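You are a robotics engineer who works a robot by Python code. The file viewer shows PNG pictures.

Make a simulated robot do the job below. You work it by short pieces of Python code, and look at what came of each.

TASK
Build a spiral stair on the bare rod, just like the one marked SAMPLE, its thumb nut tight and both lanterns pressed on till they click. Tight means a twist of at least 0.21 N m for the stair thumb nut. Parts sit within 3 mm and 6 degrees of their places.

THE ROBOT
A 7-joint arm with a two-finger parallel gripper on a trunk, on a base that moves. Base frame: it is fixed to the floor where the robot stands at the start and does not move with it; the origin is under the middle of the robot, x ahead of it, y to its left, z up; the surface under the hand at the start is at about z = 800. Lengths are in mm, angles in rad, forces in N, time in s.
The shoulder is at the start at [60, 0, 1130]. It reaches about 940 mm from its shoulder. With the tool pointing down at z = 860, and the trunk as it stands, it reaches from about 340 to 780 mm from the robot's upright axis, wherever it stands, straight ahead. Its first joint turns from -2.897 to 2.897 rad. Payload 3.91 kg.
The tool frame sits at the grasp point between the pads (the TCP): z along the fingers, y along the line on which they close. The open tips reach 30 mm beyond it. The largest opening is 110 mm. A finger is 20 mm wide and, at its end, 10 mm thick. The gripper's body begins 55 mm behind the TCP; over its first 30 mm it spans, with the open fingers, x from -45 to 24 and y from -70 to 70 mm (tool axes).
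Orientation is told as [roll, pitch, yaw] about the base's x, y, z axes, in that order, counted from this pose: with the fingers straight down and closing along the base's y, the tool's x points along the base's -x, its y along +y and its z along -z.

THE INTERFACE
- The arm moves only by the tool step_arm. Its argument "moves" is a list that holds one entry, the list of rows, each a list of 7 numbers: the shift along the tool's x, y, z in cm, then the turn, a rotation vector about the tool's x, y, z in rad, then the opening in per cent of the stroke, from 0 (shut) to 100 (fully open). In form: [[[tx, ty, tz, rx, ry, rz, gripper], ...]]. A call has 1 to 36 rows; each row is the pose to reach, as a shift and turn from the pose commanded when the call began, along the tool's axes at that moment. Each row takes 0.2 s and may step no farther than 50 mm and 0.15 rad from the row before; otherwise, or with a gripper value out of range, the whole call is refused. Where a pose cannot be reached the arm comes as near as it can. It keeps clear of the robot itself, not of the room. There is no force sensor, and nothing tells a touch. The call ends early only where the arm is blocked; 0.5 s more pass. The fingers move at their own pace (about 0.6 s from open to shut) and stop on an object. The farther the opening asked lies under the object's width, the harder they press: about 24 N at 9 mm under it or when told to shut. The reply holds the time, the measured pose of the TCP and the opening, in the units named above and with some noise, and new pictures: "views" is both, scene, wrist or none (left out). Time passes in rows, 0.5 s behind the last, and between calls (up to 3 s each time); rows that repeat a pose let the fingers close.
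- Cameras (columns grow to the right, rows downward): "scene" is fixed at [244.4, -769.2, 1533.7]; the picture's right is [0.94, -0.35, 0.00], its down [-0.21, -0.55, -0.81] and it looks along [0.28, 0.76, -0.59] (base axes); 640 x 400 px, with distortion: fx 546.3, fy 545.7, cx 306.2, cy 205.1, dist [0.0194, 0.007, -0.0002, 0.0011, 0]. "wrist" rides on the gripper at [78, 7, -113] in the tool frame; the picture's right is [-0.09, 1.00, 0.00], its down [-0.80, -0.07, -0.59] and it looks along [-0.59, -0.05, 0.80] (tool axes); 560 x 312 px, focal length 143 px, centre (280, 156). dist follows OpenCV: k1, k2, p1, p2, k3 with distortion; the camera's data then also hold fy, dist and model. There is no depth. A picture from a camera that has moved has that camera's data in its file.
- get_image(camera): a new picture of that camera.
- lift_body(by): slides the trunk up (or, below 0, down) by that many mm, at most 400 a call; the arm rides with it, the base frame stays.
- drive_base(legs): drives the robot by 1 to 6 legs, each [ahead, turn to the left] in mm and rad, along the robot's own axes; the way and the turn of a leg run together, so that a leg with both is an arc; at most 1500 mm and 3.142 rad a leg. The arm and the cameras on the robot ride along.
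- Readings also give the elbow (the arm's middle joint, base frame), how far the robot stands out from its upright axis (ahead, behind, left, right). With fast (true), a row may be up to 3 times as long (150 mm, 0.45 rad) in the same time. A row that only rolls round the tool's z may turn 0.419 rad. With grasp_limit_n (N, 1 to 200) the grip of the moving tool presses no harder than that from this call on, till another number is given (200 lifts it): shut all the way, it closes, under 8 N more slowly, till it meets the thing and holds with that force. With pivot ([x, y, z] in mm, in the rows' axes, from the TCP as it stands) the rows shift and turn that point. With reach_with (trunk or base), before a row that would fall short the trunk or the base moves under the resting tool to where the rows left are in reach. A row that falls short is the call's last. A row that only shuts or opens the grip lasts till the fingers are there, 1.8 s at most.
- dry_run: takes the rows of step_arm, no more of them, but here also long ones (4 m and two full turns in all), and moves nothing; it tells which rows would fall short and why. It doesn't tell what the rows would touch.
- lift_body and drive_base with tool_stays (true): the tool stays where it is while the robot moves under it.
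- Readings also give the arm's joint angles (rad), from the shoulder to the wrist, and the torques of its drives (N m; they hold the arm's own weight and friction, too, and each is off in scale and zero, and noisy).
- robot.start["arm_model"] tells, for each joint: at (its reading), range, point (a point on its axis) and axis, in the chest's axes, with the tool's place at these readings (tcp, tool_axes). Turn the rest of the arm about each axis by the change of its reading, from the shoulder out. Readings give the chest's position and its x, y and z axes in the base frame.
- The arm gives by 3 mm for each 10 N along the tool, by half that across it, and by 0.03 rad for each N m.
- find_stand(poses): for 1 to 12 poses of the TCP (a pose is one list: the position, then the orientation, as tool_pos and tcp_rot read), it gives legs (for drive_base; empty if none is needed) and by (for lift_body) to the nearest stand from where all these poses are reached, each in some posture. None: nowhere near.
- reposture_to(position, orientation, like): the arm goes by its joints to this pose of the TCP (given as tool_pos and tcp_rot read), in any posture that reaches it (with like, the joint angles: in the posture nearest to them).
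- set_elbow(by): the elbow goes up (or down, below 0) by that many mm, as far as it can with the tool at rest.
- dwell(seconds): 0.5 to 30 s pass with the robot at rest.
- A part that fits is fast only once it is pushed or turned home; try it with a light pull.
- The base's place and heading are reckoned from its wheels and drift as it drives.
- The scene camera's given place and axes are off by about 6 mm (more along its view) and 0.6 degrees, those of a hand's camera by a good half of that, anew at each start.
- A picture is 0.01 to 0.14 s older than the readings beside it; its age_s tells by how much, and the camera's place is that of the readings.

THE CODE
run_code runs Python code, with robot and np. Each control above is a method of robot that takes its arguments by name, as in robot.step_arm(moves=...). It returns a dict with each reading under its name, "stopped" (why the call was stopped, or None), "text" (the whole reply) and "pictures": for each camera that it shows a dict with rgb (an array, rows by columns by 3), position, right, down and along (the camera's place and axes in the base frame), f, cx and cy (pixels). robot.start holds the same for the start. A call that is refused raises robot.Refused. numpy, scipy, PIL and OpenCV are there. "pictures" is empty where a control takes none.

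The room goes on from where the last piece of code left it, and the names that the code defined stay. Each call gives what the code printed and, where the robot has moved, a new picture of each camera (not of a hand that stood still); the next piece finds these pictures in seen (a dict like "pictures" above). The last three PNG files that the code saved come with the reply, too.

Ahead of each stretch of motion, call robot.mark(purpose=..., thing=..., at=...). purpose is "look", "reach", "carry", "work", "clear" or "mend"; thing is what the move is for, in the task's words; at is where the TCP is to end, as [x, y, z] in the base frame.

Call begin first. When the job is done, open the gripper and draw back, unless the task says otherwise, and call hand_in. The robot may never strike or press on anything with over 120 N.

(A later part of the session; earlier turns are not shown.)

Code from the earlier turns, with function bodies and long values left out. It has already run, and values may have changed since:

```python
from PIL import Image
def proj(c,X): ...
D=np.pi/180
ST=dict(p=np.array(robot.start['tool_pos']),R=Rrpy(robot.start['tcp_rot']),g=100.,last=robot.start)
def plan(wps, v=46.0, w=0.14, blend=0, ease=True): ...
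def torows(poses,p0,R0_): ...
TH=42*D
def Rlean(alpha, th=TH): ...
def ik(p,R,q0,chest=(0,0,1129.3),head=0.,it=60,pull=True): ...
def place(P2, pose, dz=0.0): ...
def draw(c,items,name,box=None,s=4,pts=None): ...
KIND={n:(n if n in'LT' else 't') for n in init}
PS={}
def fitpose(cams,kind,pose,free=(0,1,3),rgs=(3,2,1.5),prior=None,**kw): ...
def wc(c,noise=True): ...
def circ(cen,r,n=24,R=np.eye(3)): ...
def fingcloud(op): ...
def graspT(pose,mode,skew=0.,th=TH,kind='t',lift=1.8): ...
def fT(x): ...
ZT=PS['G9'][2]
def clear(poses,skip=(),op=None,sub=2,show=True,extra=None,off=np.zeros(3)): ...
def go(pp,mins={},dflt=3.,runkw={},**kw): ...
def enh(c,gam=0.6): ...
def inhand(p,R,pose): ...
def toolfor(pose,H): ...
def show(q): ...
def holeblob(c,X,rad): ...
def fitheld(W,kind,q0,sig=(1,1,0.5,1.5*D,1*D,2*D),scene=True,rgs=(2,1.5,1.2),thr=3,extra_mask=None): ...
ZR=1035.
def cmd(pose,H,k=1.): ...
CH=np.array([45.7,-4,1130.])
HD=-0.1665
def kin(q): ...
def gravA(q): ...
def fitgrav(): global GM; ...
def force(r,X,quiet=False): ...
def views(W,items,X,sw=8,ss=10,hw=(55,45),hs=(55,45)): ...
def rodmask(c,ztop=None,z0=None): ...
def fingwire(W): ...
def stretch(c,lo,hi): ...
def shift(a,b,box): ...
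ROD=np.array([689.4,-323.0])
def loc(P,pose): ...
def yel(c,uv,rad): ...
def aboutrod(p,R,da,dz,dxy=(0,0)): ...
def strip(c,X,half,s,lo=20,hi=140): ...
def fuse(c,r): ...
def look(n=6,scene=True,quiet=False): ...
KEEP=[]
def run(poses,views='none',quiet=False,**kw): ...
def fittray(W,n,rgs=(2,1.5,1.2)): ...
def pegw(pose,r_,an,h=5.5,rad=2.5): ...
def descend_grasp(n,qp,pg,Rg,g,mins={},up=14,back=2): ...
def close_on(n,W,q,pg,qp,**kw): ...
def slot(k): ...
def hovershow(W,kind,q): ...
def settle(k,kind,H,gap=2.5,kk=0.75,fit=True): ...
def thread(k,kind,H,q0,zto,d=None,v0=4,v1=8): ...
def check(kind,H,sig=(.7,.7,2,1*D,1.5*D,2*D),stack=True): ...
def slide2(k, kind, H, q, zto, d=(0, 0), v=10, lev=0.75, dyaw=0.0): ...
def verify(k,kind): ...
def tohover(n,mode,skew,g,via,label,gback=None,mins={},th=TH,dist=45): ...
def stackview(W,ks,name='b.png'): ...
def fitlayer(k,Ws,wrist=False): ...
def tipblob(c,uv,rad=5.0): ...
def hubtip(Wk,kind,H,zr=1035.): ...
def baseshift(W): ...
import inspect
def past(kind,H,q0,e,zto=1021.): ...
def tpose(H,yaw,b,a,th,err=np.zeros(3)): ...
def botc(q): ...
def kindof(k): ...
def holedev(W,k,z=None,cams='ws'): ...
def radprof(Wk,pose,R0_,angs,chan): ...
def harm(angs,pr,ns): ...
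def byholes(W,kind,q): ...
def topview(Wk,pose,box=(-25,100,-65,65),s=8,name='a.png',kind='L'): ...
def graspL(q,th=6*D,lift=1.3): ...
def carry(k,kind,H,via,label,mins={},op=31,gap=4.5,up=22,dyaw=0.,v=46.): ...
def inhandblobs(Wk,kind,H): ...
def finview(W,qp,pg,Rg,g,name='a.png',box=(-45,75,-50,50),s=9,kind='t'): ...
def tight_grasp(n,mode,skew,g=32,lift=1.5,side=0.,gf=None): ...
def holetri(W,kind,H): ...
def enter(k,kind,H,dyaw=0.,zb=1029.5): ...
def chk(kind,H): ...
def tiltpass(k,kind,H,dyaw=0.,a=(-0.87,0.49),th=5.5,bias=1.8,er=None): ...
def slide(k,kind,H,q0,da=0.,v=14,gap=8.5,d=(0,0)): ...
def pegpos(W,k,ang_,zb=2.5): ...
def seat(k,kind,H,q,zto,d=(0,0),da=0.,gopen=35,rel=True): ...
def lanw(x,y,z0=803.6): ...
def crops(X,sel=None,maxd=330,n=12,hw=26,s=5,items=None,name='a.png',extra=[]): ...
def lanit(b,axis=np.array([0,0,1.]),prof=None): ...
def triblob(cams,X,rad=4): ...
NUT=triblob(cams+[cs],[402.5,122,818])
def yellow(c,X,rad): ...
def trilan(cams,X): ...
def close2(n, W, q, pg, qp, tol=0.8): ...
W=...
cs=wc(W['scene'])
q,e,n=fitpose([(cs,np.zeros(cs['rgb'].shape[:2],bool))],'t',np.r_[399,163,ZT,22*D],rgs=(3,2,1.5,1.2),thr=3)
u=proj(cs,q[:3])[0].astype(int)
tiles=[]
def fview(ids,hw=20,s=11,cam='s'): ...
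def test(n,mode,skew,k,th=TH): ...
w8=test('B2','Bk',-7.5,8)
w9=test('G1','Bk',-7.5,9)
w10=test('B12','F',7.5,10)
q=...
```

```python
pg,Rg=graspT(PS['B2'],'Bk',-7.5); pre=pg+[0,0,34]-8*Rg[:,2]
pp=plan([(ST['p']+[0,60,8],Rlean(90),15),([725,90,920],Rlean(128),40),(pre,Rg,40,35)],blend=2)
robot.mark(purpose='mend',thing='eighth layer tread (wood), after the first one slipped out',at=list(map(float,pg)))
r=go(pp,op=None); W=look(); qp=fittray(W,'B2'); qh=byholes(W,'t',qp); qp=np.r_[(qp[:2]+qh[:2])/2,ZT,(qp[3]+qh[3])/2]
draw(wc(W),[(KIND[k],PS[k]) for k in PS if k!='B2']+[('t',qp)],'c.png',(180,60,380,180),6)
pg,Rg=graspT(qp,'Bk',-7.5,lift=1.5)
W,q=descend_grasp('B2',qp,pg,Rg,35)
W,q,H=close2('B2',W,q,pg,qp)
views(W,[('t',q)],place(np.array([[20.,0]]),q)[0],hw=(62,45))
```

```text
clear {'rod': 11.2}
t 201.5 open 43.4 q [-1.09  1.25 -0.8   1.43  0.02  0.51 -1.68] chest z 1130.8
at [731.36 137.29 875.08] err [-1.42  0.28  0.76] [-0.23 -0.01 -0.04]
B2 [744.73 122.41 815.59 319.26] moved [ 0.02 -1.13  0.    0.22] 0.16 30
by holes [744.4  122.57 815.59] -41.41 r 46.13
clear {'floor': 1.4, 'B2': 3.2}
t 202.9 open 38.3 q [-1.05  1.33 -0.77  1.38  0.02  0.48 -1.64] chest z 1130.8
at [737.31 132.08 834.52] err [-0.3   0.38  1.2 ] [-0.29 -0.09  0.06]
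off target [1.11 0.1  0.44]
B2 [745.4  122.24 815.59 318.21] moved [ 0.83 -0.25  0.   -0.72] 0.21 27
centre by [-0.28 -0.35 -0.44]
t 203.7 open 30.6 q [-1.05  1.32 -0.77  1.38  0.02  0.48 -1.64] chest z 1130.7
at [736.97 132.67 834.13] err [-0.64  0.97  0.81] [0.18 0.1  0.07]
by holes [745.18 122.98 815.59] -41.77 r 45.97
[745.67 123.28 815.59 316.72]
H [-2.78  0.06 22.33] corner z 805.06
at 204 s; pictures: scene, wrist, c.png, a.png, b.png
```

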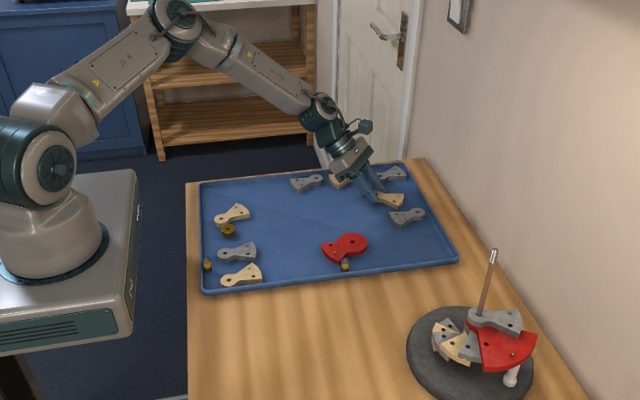

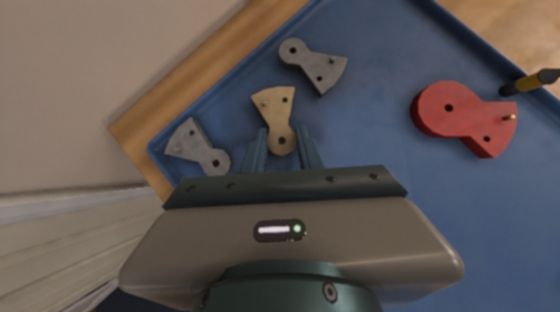

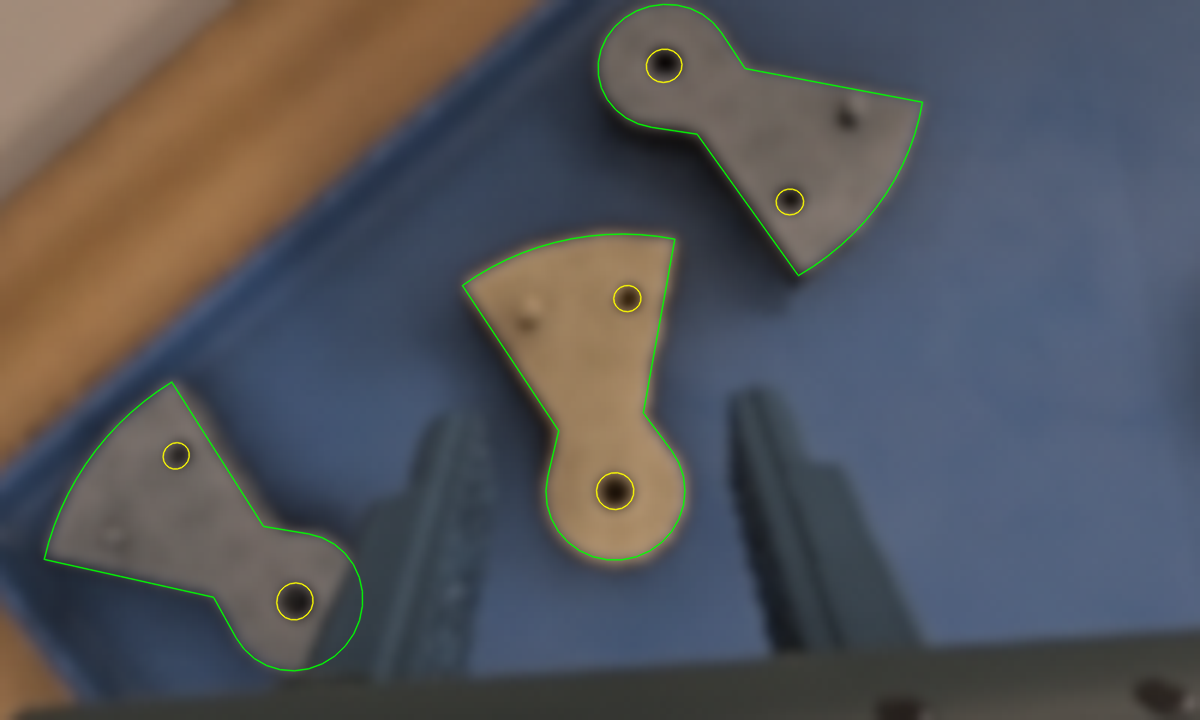

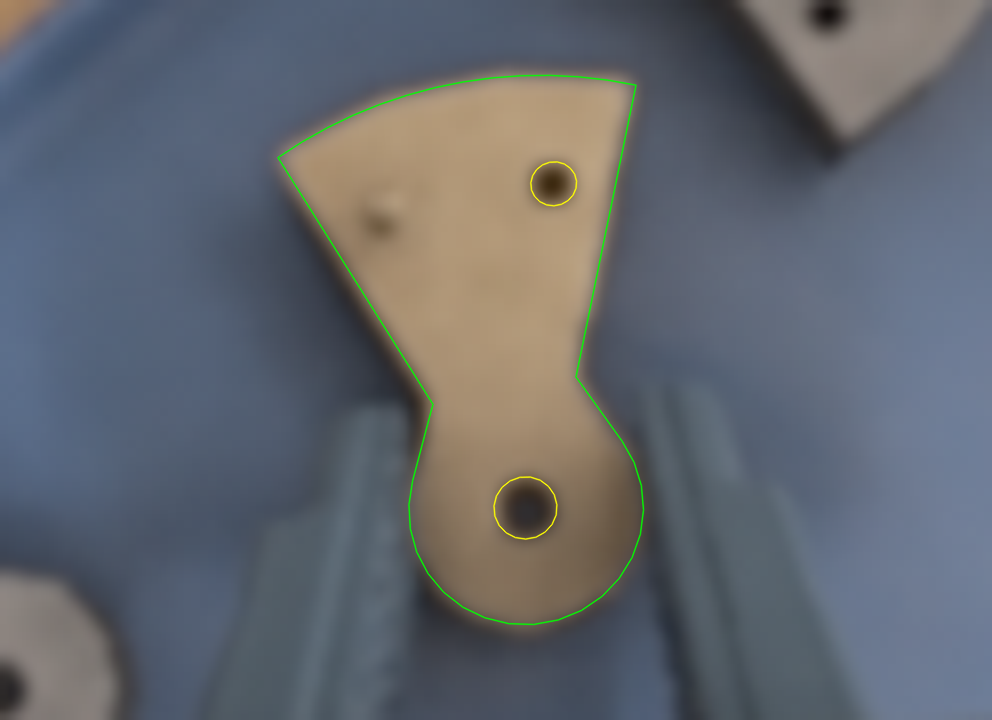

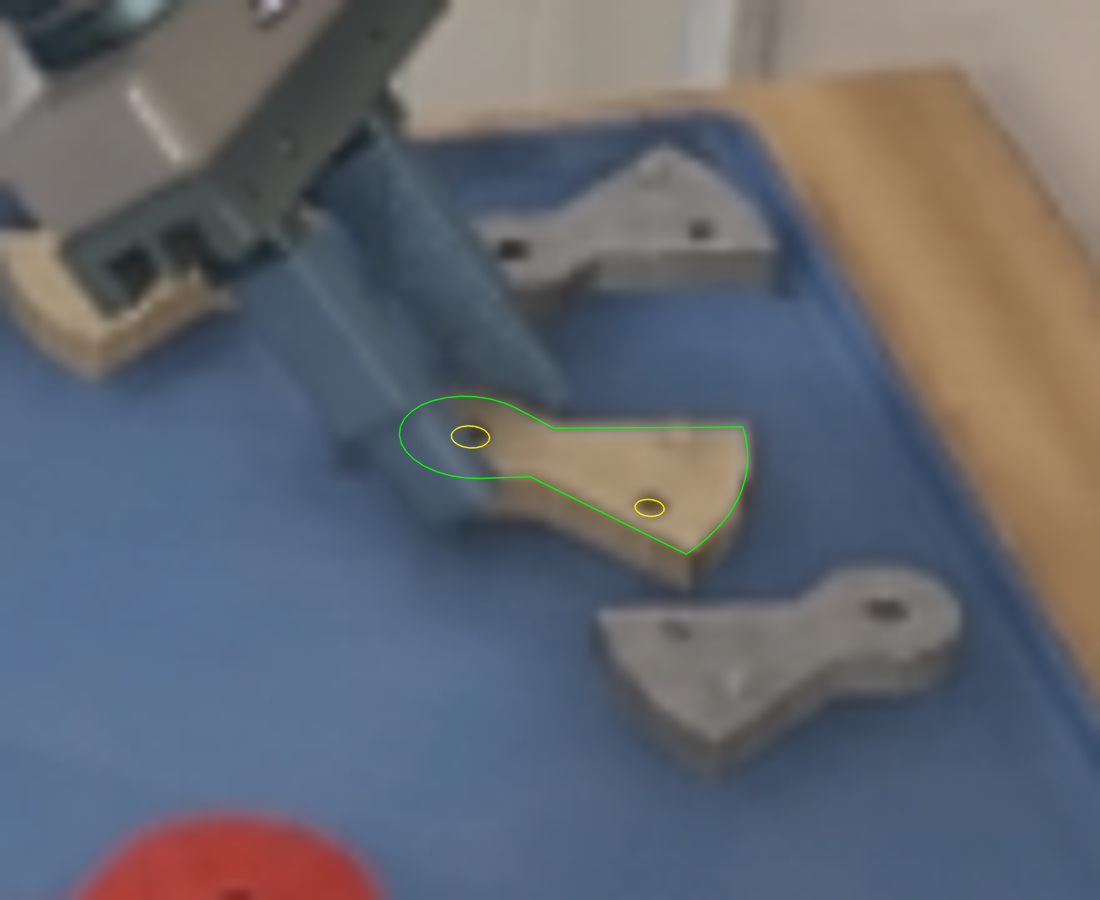

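```python
q[:2]=(745.25,123.0); q[3]=318.2*D; H=inhand(W['p'],W['R'],q); PS.pop('B2'); EH=np.array([-0.1,0.5,0.4])
W,q0=carry(8,'t',H,[([715,60,950],Rlean(135),0),([660,-210,1078],Rlean(162),0)],'eighth layer tread (wood)',op=30.6,dyaw=0.4*D)
print('off',(botc(q0)-np.r_[ROD,ZR]).round(2)); holetri(W,'t',H); hovershow(W,'t',q0)
```

```text
held-rod 21.0 rows 17
clear {'floor': 3.7, 'rod': 12.4, 'G3': 15.6}
t 207.8 open 30.6 q [ 1.    0.73  0.84  1.74 -0.93  0.26 -2.78] chest z 1129.2
at [ 676.52 -319.37 1070.38] err [-0.61  1.29  0.74] [0.26 0.06 0.12]
by H [ 688.98 -321.8  1051.82  356.22    0.26    0.08]
off [-0.43  1.25  4.82]
hole off by H: radial 0.77, turn 0.11 deg, droop 1.76 deg [ 0.  -0.1 -0.2  0.1]
at 208 s; pictures: scene, wrist, c.png, a.png, b.png
```

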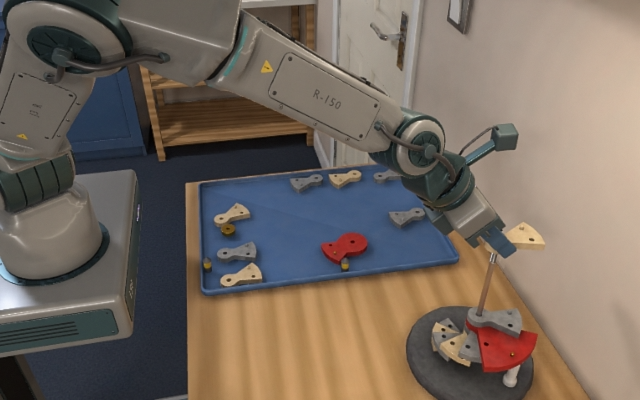

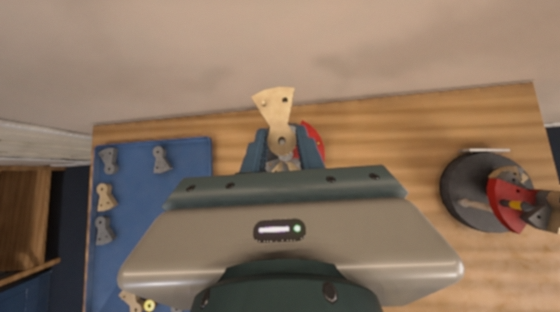

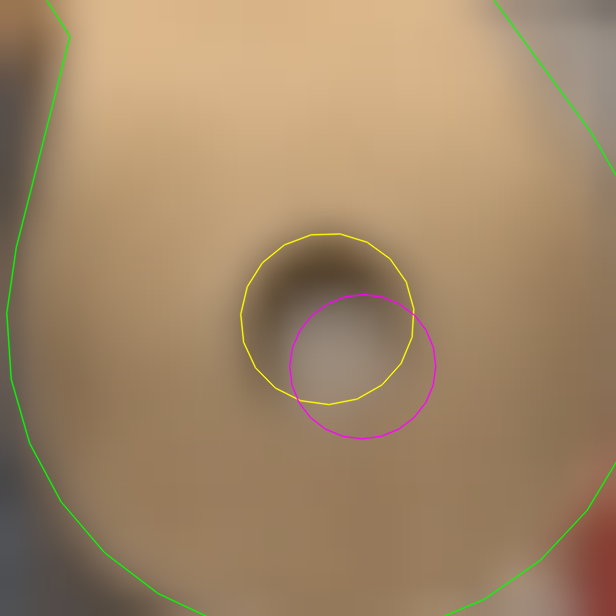

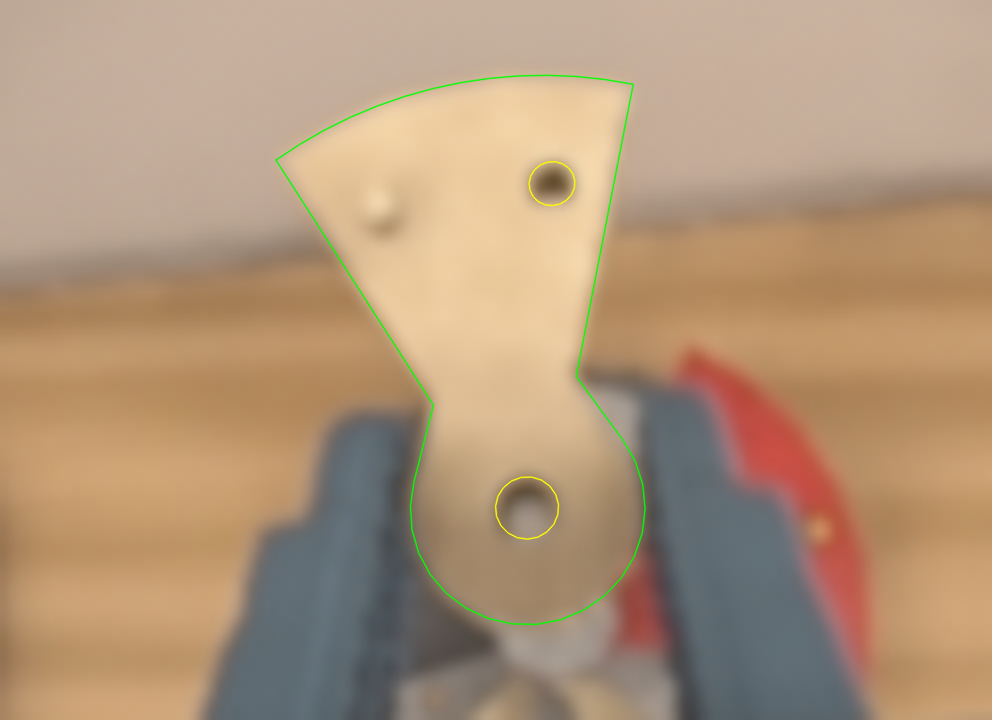

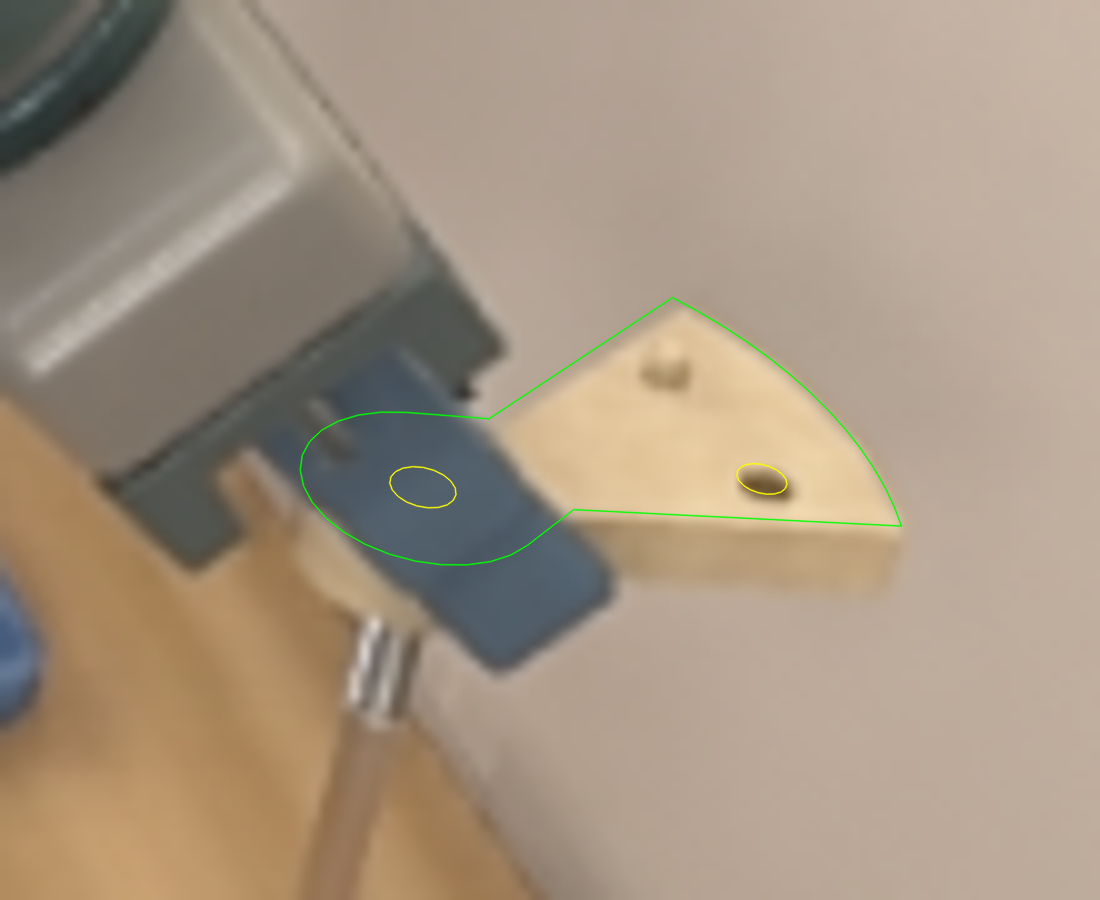

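```python
RO=np.array([0.0,0.9])
W,q0,d,F=enter(8,'t',H,0.4*D); hovershow(W,'t',q0); import shutil; shutil.copy('c.png','d.png')
if q0[2]<1043.2 and F[2]<2.5 and abs(d[2])<2.2:
    W,q0,d,F=tiltpass(8,'t',H,0.4*D,a=(0.87,-0.49),bias=1.8); views(W,[('t',q0)],place(np.array([[20.,0]]),q0)[0],hw=(62,45))
```

```text
clear {'rod': 10.1}
t 209.1 open 30.6 q [ 0.98  0.74  0.81  1.74 -0.95  0.23 -2.75] chest z 1129.2
at [ 676.99 -319.34 1060.28] err [-0.34  1.3   0.94] [0.41 0.09 0.1 ]
by H [ 689.44 -321.81 1041.72  356.12    0.22    0.07] bottom [ 0.03  1.24 17.72]
F on hand [-0.1  0.7 -0.2] dtau [ 0.61  0.32  0.15 -0.36 -0.07 -0.01 -0.02]
hole off by H: radial 0.70, turn 0.06 deg, droop 1.25 deg [ 0.1 -0.4 -0.9  0.3]
clear {'rod': 10.0}
t 211.4 open 30.6 q [ 0.92  0.75  0.73  1.76 -0.99  0.17 -2.7 ] chest z 1129.1
at [ 677.39 -319.44 1038.02] err [0.28 1.23 0.8 ] [0.19 0.16 0.14]
by H [ 689.82 -321.89 1019.44  356.24    0.18    0.17] bottom [ 0.39  1.15 -4.56]
F on hand [ 0.2 -0.4 -0.7] dtau [-0.45 -0.5   0.25 -0.38 -0.03  0.04  0.01]
hole off by H: radial 1.05, turn 0.16 deg, droop 2.45 deg [ 0.  -0.2 -0.4  0.1]
at 211 s; pictures: scene, wrist, d.png, a.png, b.png
```

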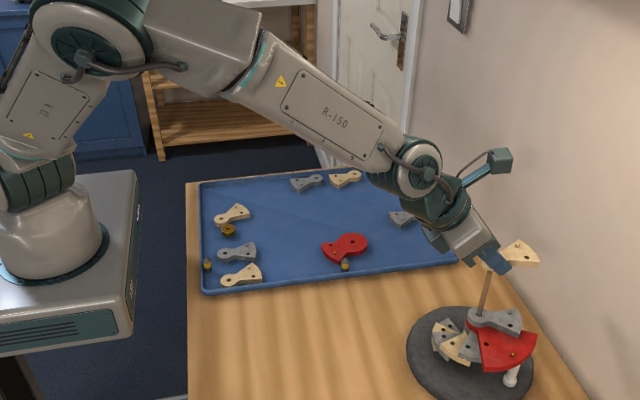

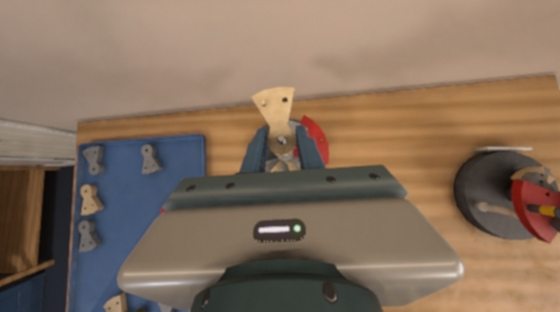

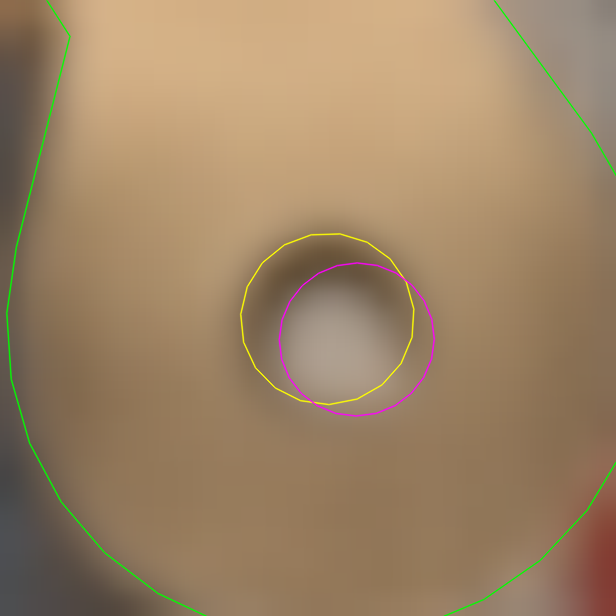

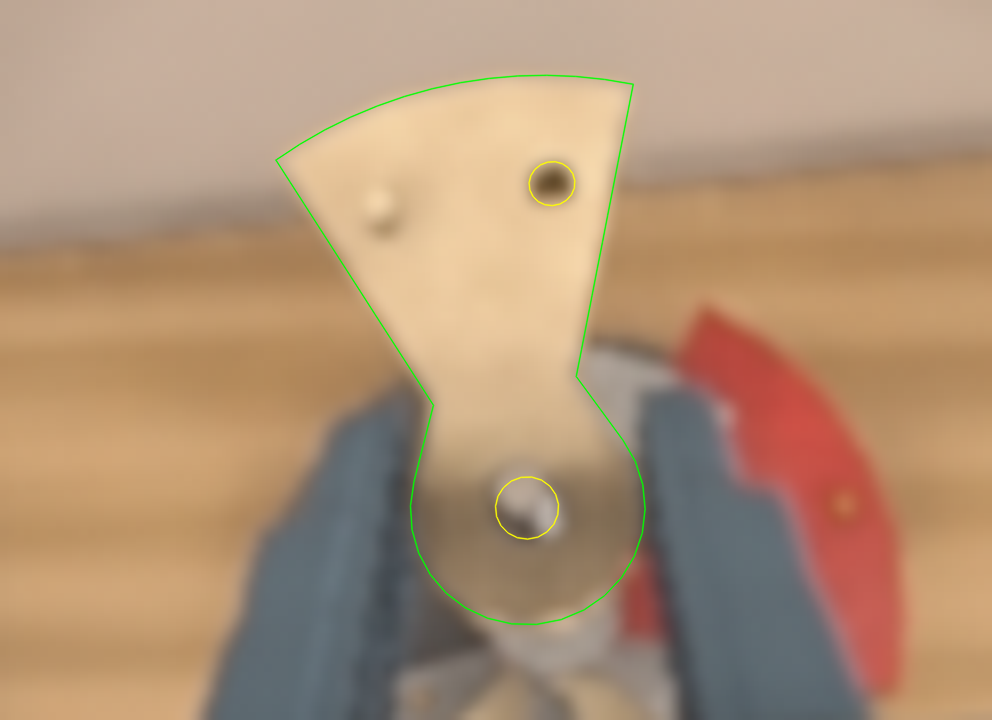

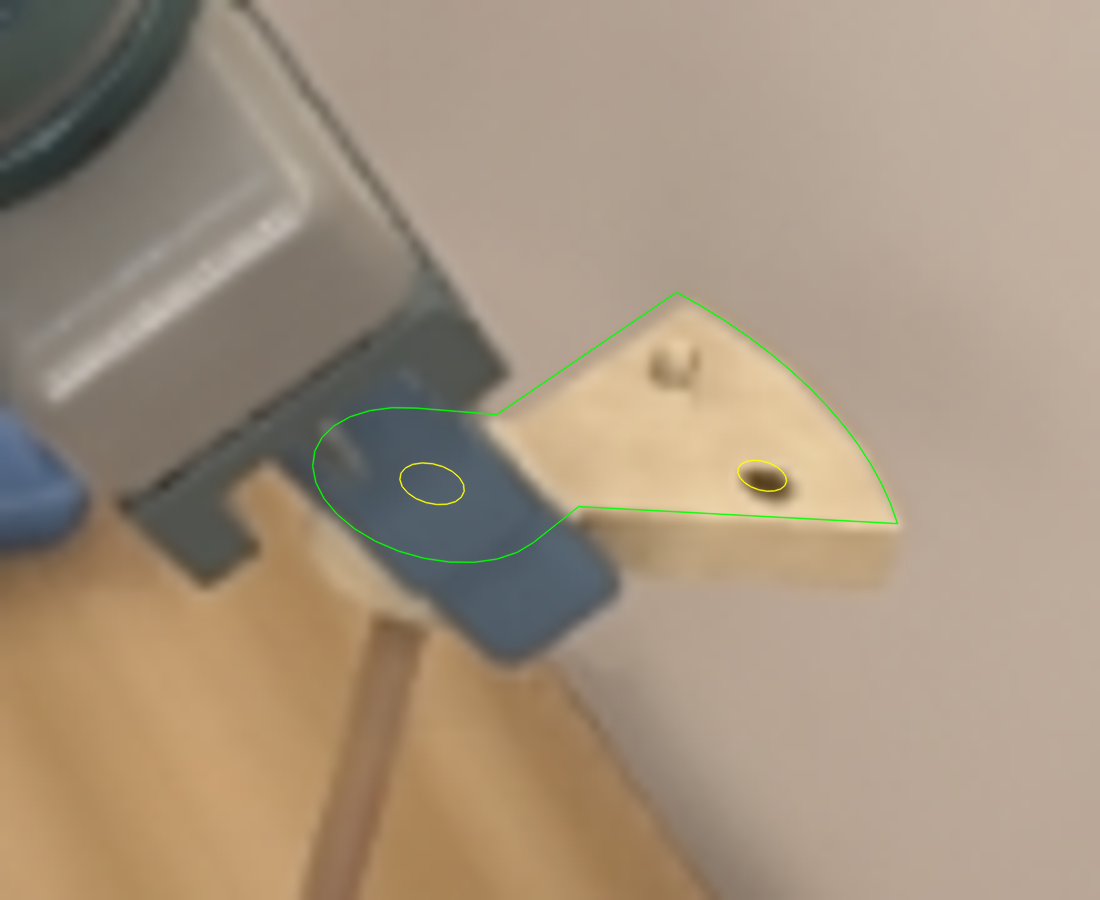

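```python
pegpos(W,7,15)
W,q0=slide(8,'t',H,q0,da=0.0*D,gap=9); holedev(W,7,slot(7)[2]+0.7);
```

```text
clear {'rod': 9.9, 't7': 10.5}
t 213.3 open 30.6 q [ 0.6   0.81  0.26  1.77 -0.96 -0.15 -2.6 ] chest z 1129.2
at [ 677.75 -319.66  943.68] err [0.63 1.01 1.6 ] [0.1  0.06 0.08]
by H [ 690.2  -322.15  925.12  356.18    0.09    0.07] bottom [  0.79   0.87 -98.88]
F on hand [-0.6  0.3  0.3] dtau [ 0.05  0.05  0.13 -0.44 -0.04  0.04  0.06]
hole off by H: radial 0.56, turn -0.09 deg, droop 2.23 deg [-0.   0.3  0.7 -0.3]
hole 8 dev,r (wrist; scene) [ 1.54 46.26 -0.79 45.44]
hole 7 dev,r (wrist; scene) [ 1.49 46.93  1.2  46.49]
at 213 s; pictures: scene, wrist, c.png, a.png, b.png
```

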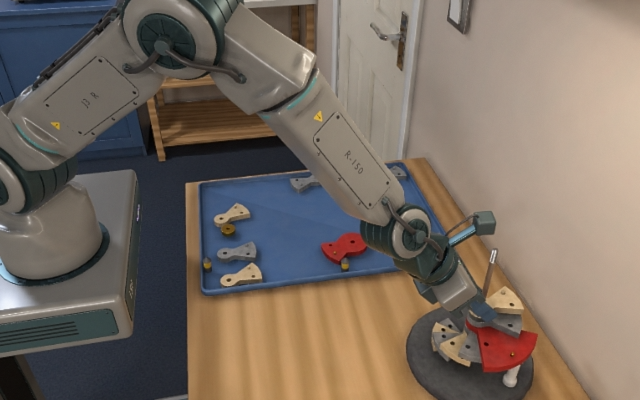

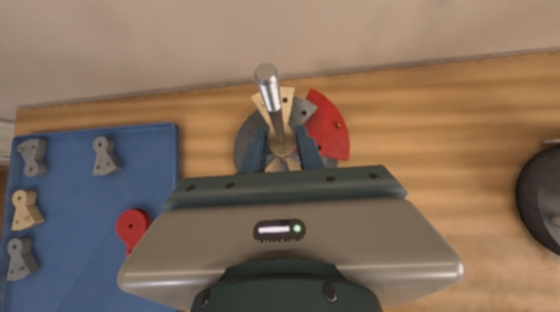

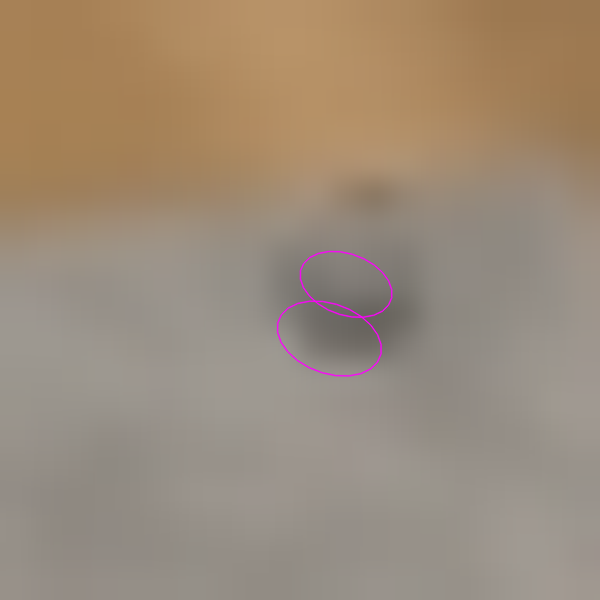

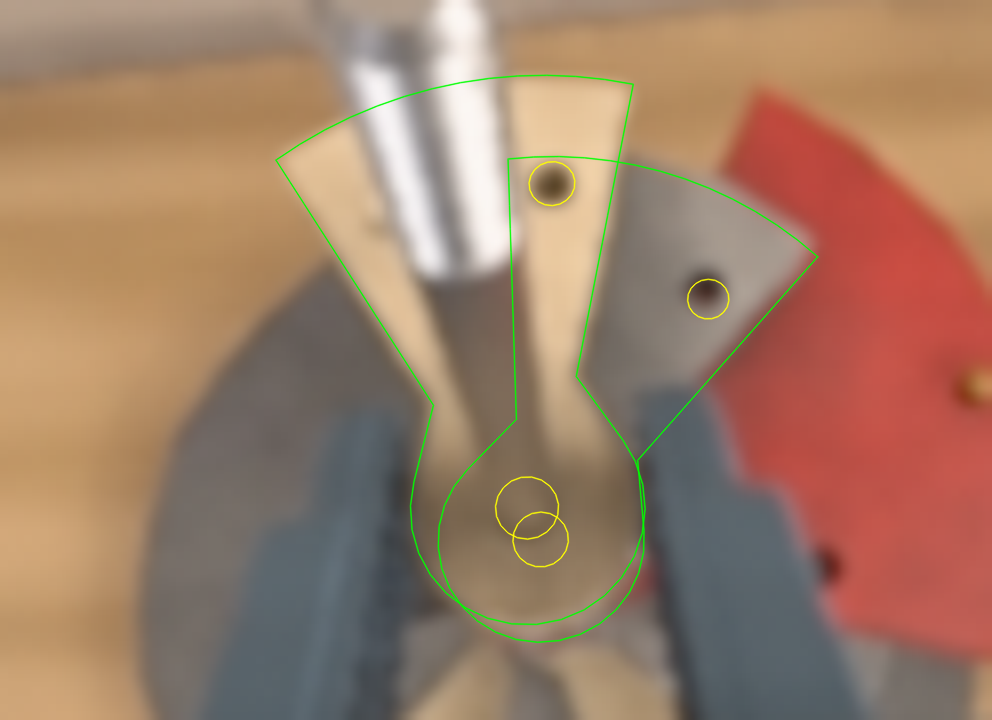

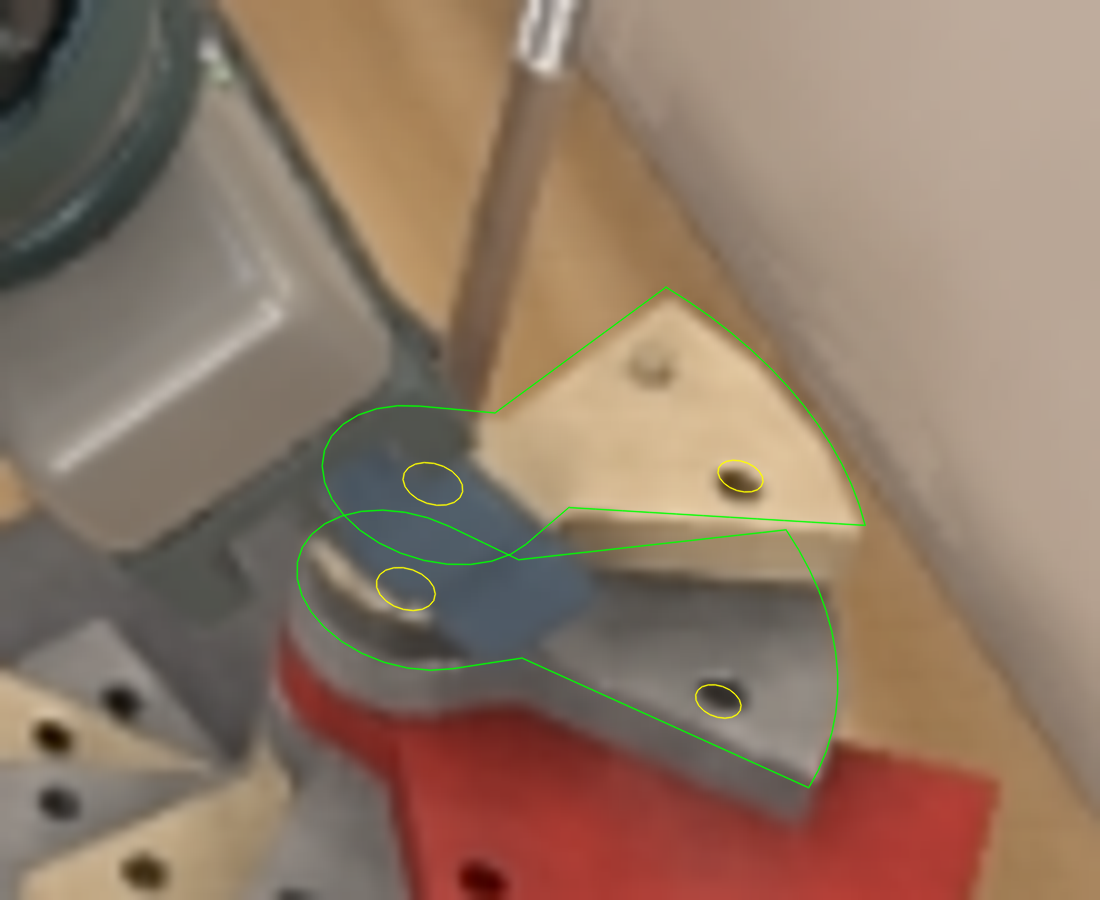

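```python
W,q=seat(8,'t',H,q0,slot(8)[2]+0.6,da=-0.1*D)
```

```text
t 214.5 open 30.6 q [ 0.57  0.83  0.22  1.77 -0.94 -0.18 -2.62] chest z 1129.2
at [ 677.11 -319.46  934.92] err [-0.01  1.18  2.06] [ 0.06 -0.1   0.26]
by H [ 689.62 -321.95  916.4   356.26    0.06   -0.09] bottom [   0.24    1.06 -107.6 ]
F on hand [-1.5  0.6  4.5] dtau [-0.33  2.36 -0.58  0.85  0.07  0.42 -0.01]
hole off by H: radial 0.40, turn -0.26 deg, droop 1.18 deg [ 0.  -0.3 -0.5  0.2]
hole dz 0.15
t 215.1 open 38.7 q [ 0.56  0.83  0.21  1.77 -0.94 -0.18 -2.62] chest z 1129.1
at [ 677.2  -319.56  932.85] err [ 0.08  1.08 -0.  ] [-0.02 -0.14  0.3 ]
hole off by H: radial 0.59, turn 2.02 deg, droop -0.41 deg [ 0.  -0.2 -0.3  0.1]
hole 8 dev,r (wrist; scene) [ 2.16 46.7   2.48 47.09]
at 215 s; pictures: scene, wrist, a.png, b.png
```

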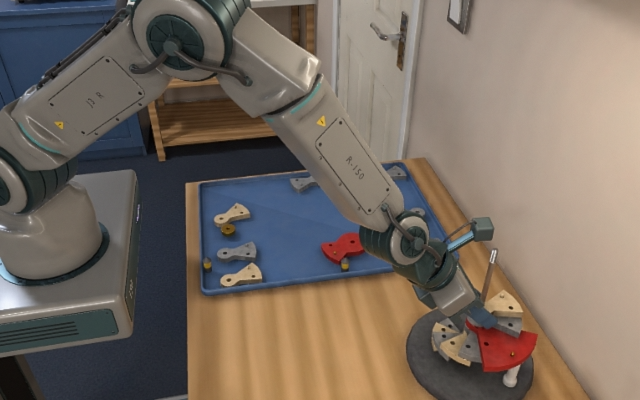

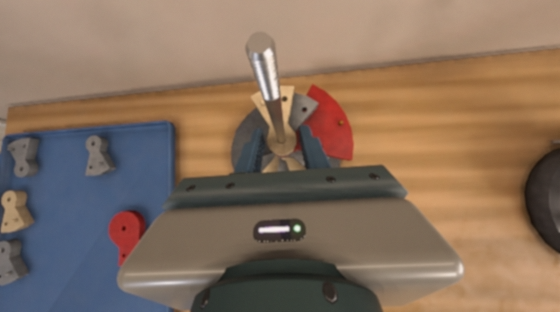

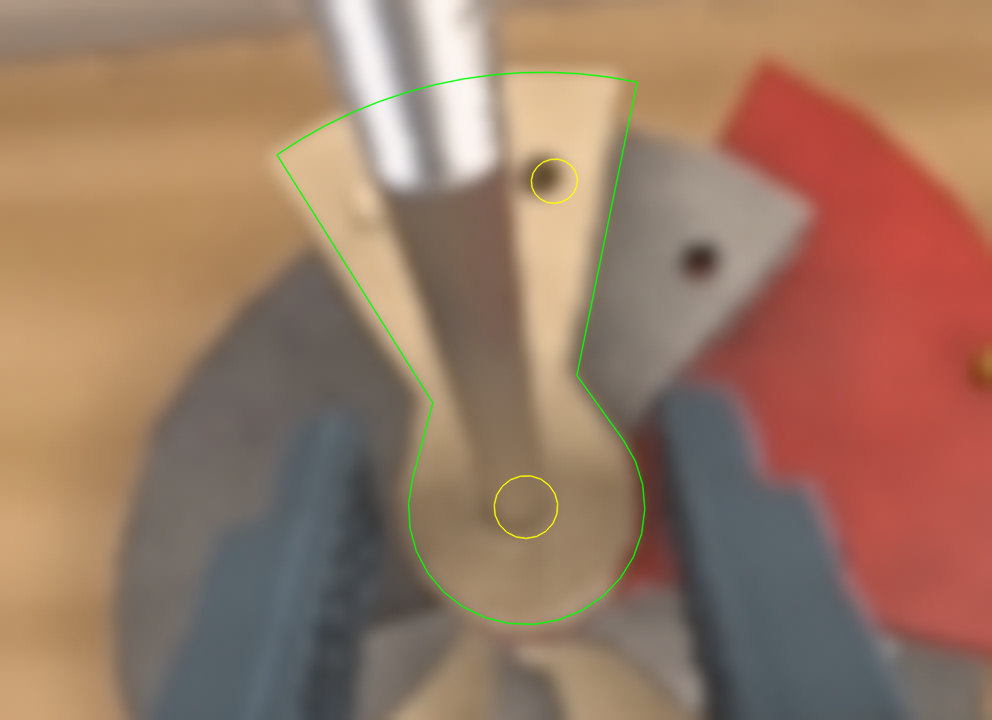

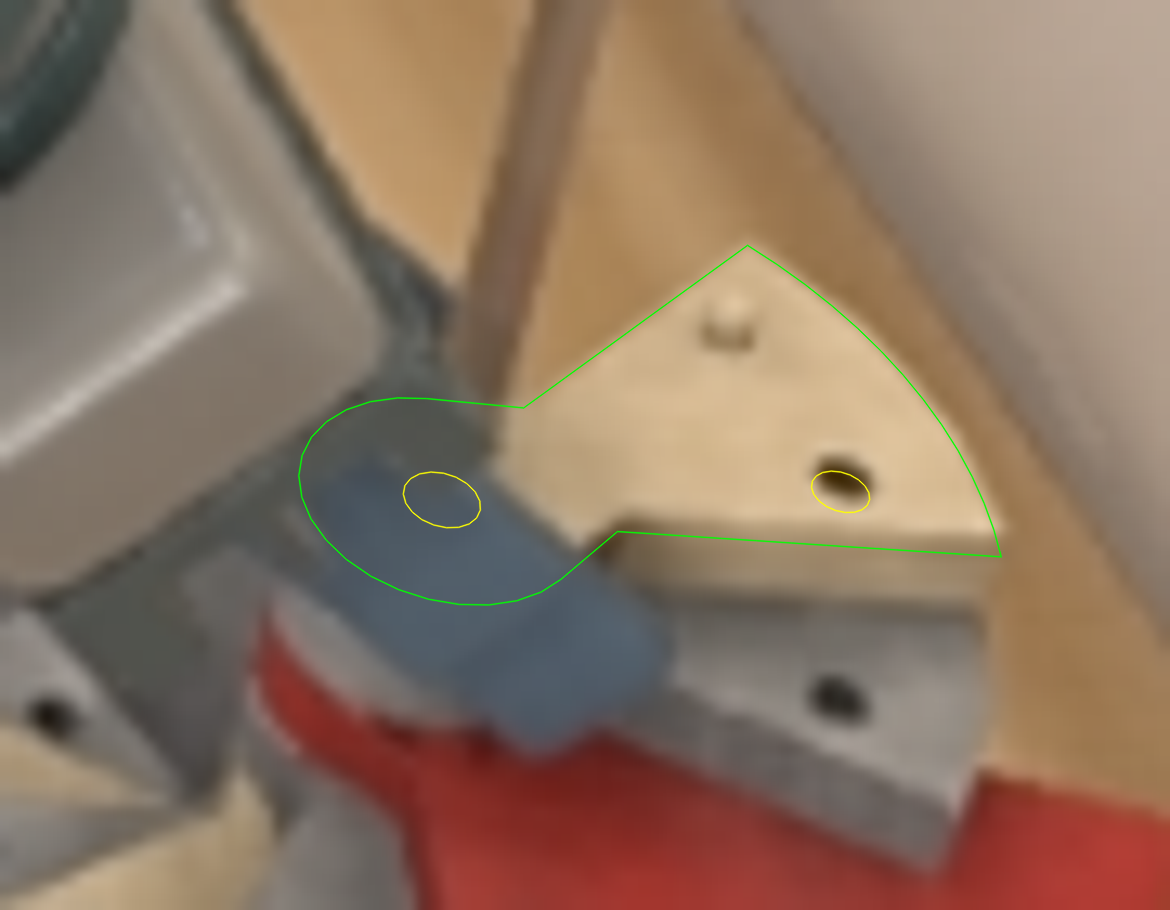

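```python
PS['t8']=slot(8); KIND['t8']='t'
robot.mark(purpose='clear',thing='eighth layer tread',at=list(map(float,ST['p']-45*ST['R'][:,2])))
W,qp=tohover('G1','Bk',-7.5,36,[([625,-260,985],Rlean(168),36),([735,150,915],Rlean(174),36)],'ninth layer tread (grey)')
q8,dev=fitlayer(8,[W]); stackview(W,[7,8]); holedev(W,8,slot(8)[2]+0.7,cams='s'); qh=byholes(W,'t',qp); qp=np.r_[(qp[:2]+qh[:2])/2,ZT,(qp[3]+qh[3])/2]; PS['G1']=qp
pg,Rg=graspT(qp,'Bk',-7.5,lift=1.5); finview(W,qp,pg,Rg,33)
sv=dict(ST); ST.update(p=pg+[0,0,20],R=Rg,g=35); clear([(pg,Rg,35)]); ST.update(sv)
```

```text
clear {'t8': 2.2, 't7': 3.7, 'rod': 11.6, 'sL': 14.8}
t 219.0 open 38.7 q [-0.88  1.09 -0.49  1.53 -0.04 -0.04 -2.42] chest z 1130.4
at [769.74 192.21 874.5 ] err [-0.37  3.31  0.43] [-0.01  0.24  0.04]
G1 [787.85 187.68 815.59   4.78] moved [-0.21  0.03  0.    1.28] 0.13 28
layer 8 hub off [1.51 1.39] dyaw -0.61 peg r 47.75 peg dev 0.72 0.31 82
scene: layer 8 dz 1.7 dyaw -0.6 0.33 82
hole 8 dev,r (wrist; scene) [ 1.76 46.69]
by holes [787.58 187.71 815.59] 2.99 r 46.16
clear {'floor': 1.5, 'G1': 3.3}
at 219 s; pictures: scene, wrist, b.png, a.png
```

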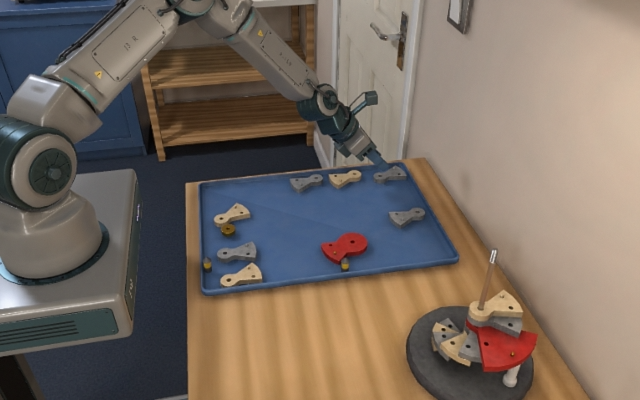

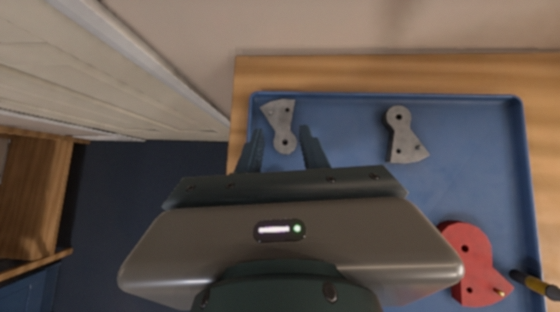

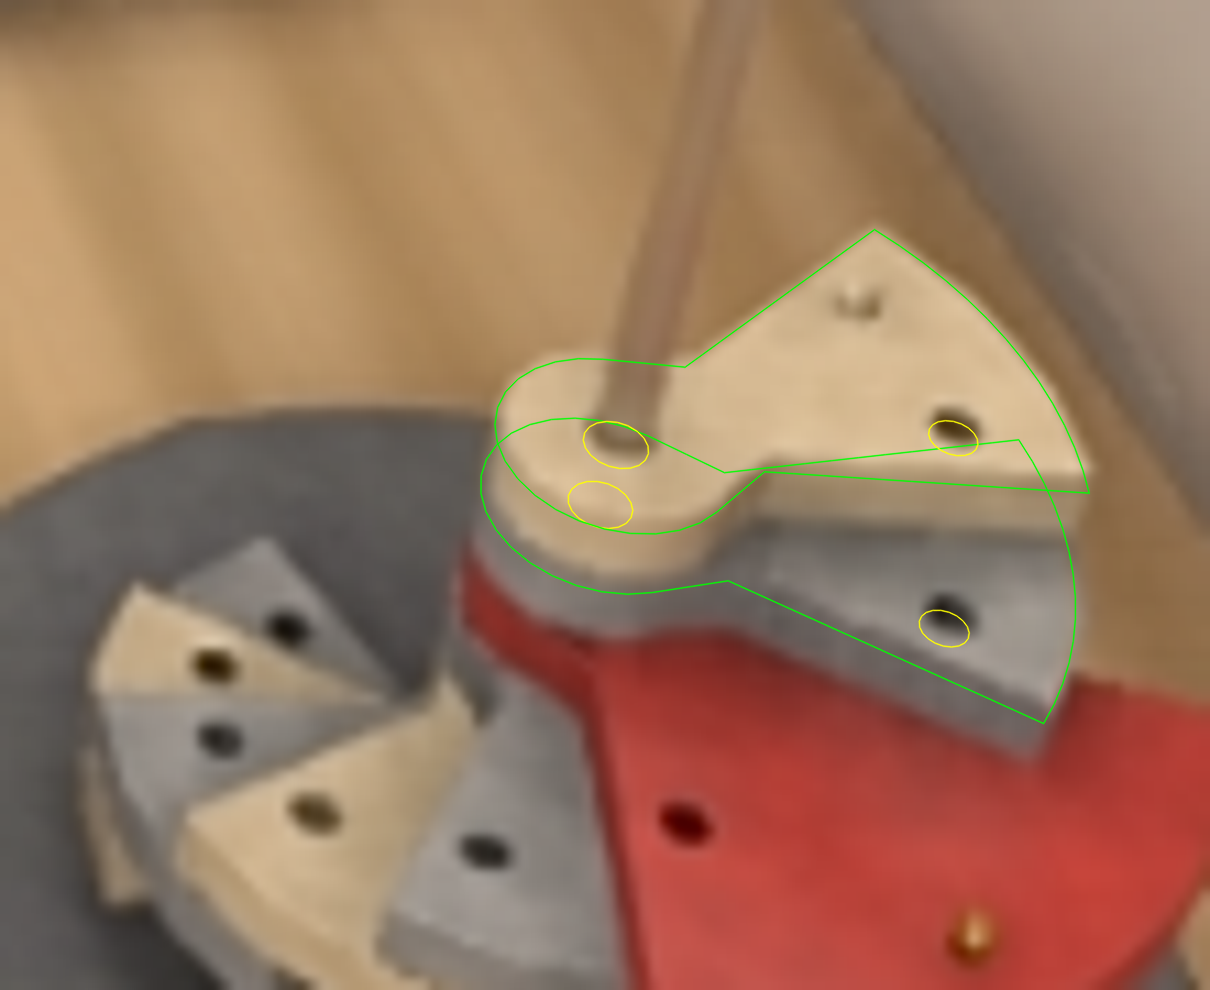

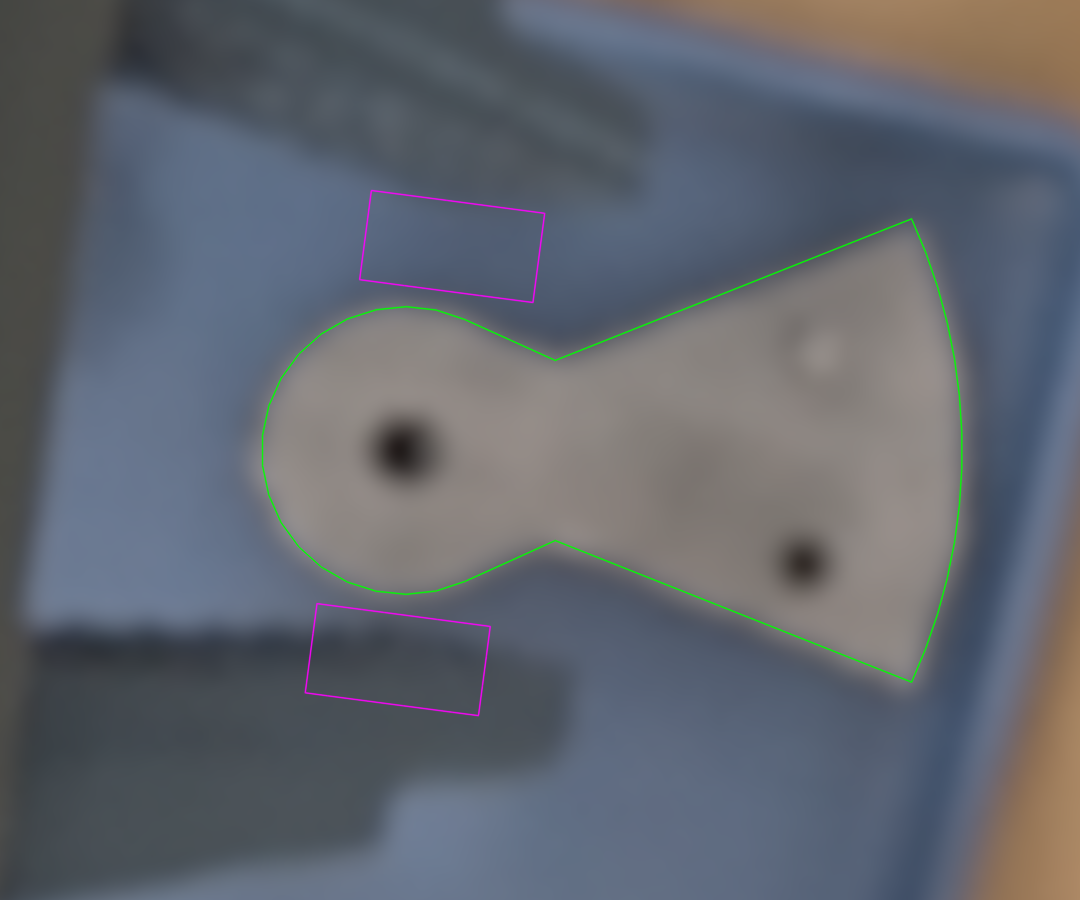

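```python
holedev(W,7,slot(7)[2]+0.7,cams='s')
PS['G1'][3]=3.2*D
W,q,pg,qp=tight_grasp('G1','Bk',-7.5,35)
W,q,H=close2('G1',W,q,pg,qp)
views(W,[('t',q)],place(np.array([[20.,0]]),q)[0],hw=(62,45))
```

```text
hole 7 dev,r (wrist; scene) [ 2.57 46.36]
clear {'G1': 4.2, 'floor': 14.5}
t 220.0 open 38.7 q [-0.87  1.16 -0.5   1.5  -0.04 -0.07 -2.4 ] chest z 1130.4
at [774.93 185.91 846.36] err [-0.55  0.58 -0.29] [-0.19  0.03  0.32]
G1 [788.53 187.01 815.59   3.68] moved [ 0.81 -0.68  0.    0.48] 0.27 26
by holes [788.38 186.85 815.59] 3.15 r 45.98
corr [  0.91   1.92 -12.28]
clear {'floor': 1.5, 'G1': 2.3}
t 221.2 open 38.7 q [-0.87  1.19 -0.5   1.48 -0.03 -0.08 -2.39] chest z 1130.4
at [775.53 187.72 834.84] err [-0.86  0.47  0.48] [-0.13  0.01  0.33]
off target [-0.31 -0.11  0.77]
F on hand [ 1.5 -0.  -1.9] dtau [-0.43 -0.71 -0.2   0.01  0.05 -0.02  0.01]
G1 [788.04 186.88 815.59   5.37] moved [-0.41 -0.05  0.    1.95] 0.23 28
centre by [-0.1   0.06 -0.77]
t 221.7 open 30.5 q [-0.87  1.19 -0.5   1.48 -0.03 -0.08 -2.39] chest z 1130.4
at [775.5  188.29 835.37] err [-0.89  1.04  1.01] [-0.17  0.06  0.31]
by holes [787.9  187.13 815.59] 3.52 r 45.99
[788.09 187.01 815.59   4.33]
H [-3.99  0.28 23.09] corner z 806.43
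at 222 s; pictures: scene, wrist, a.png, b.png
```

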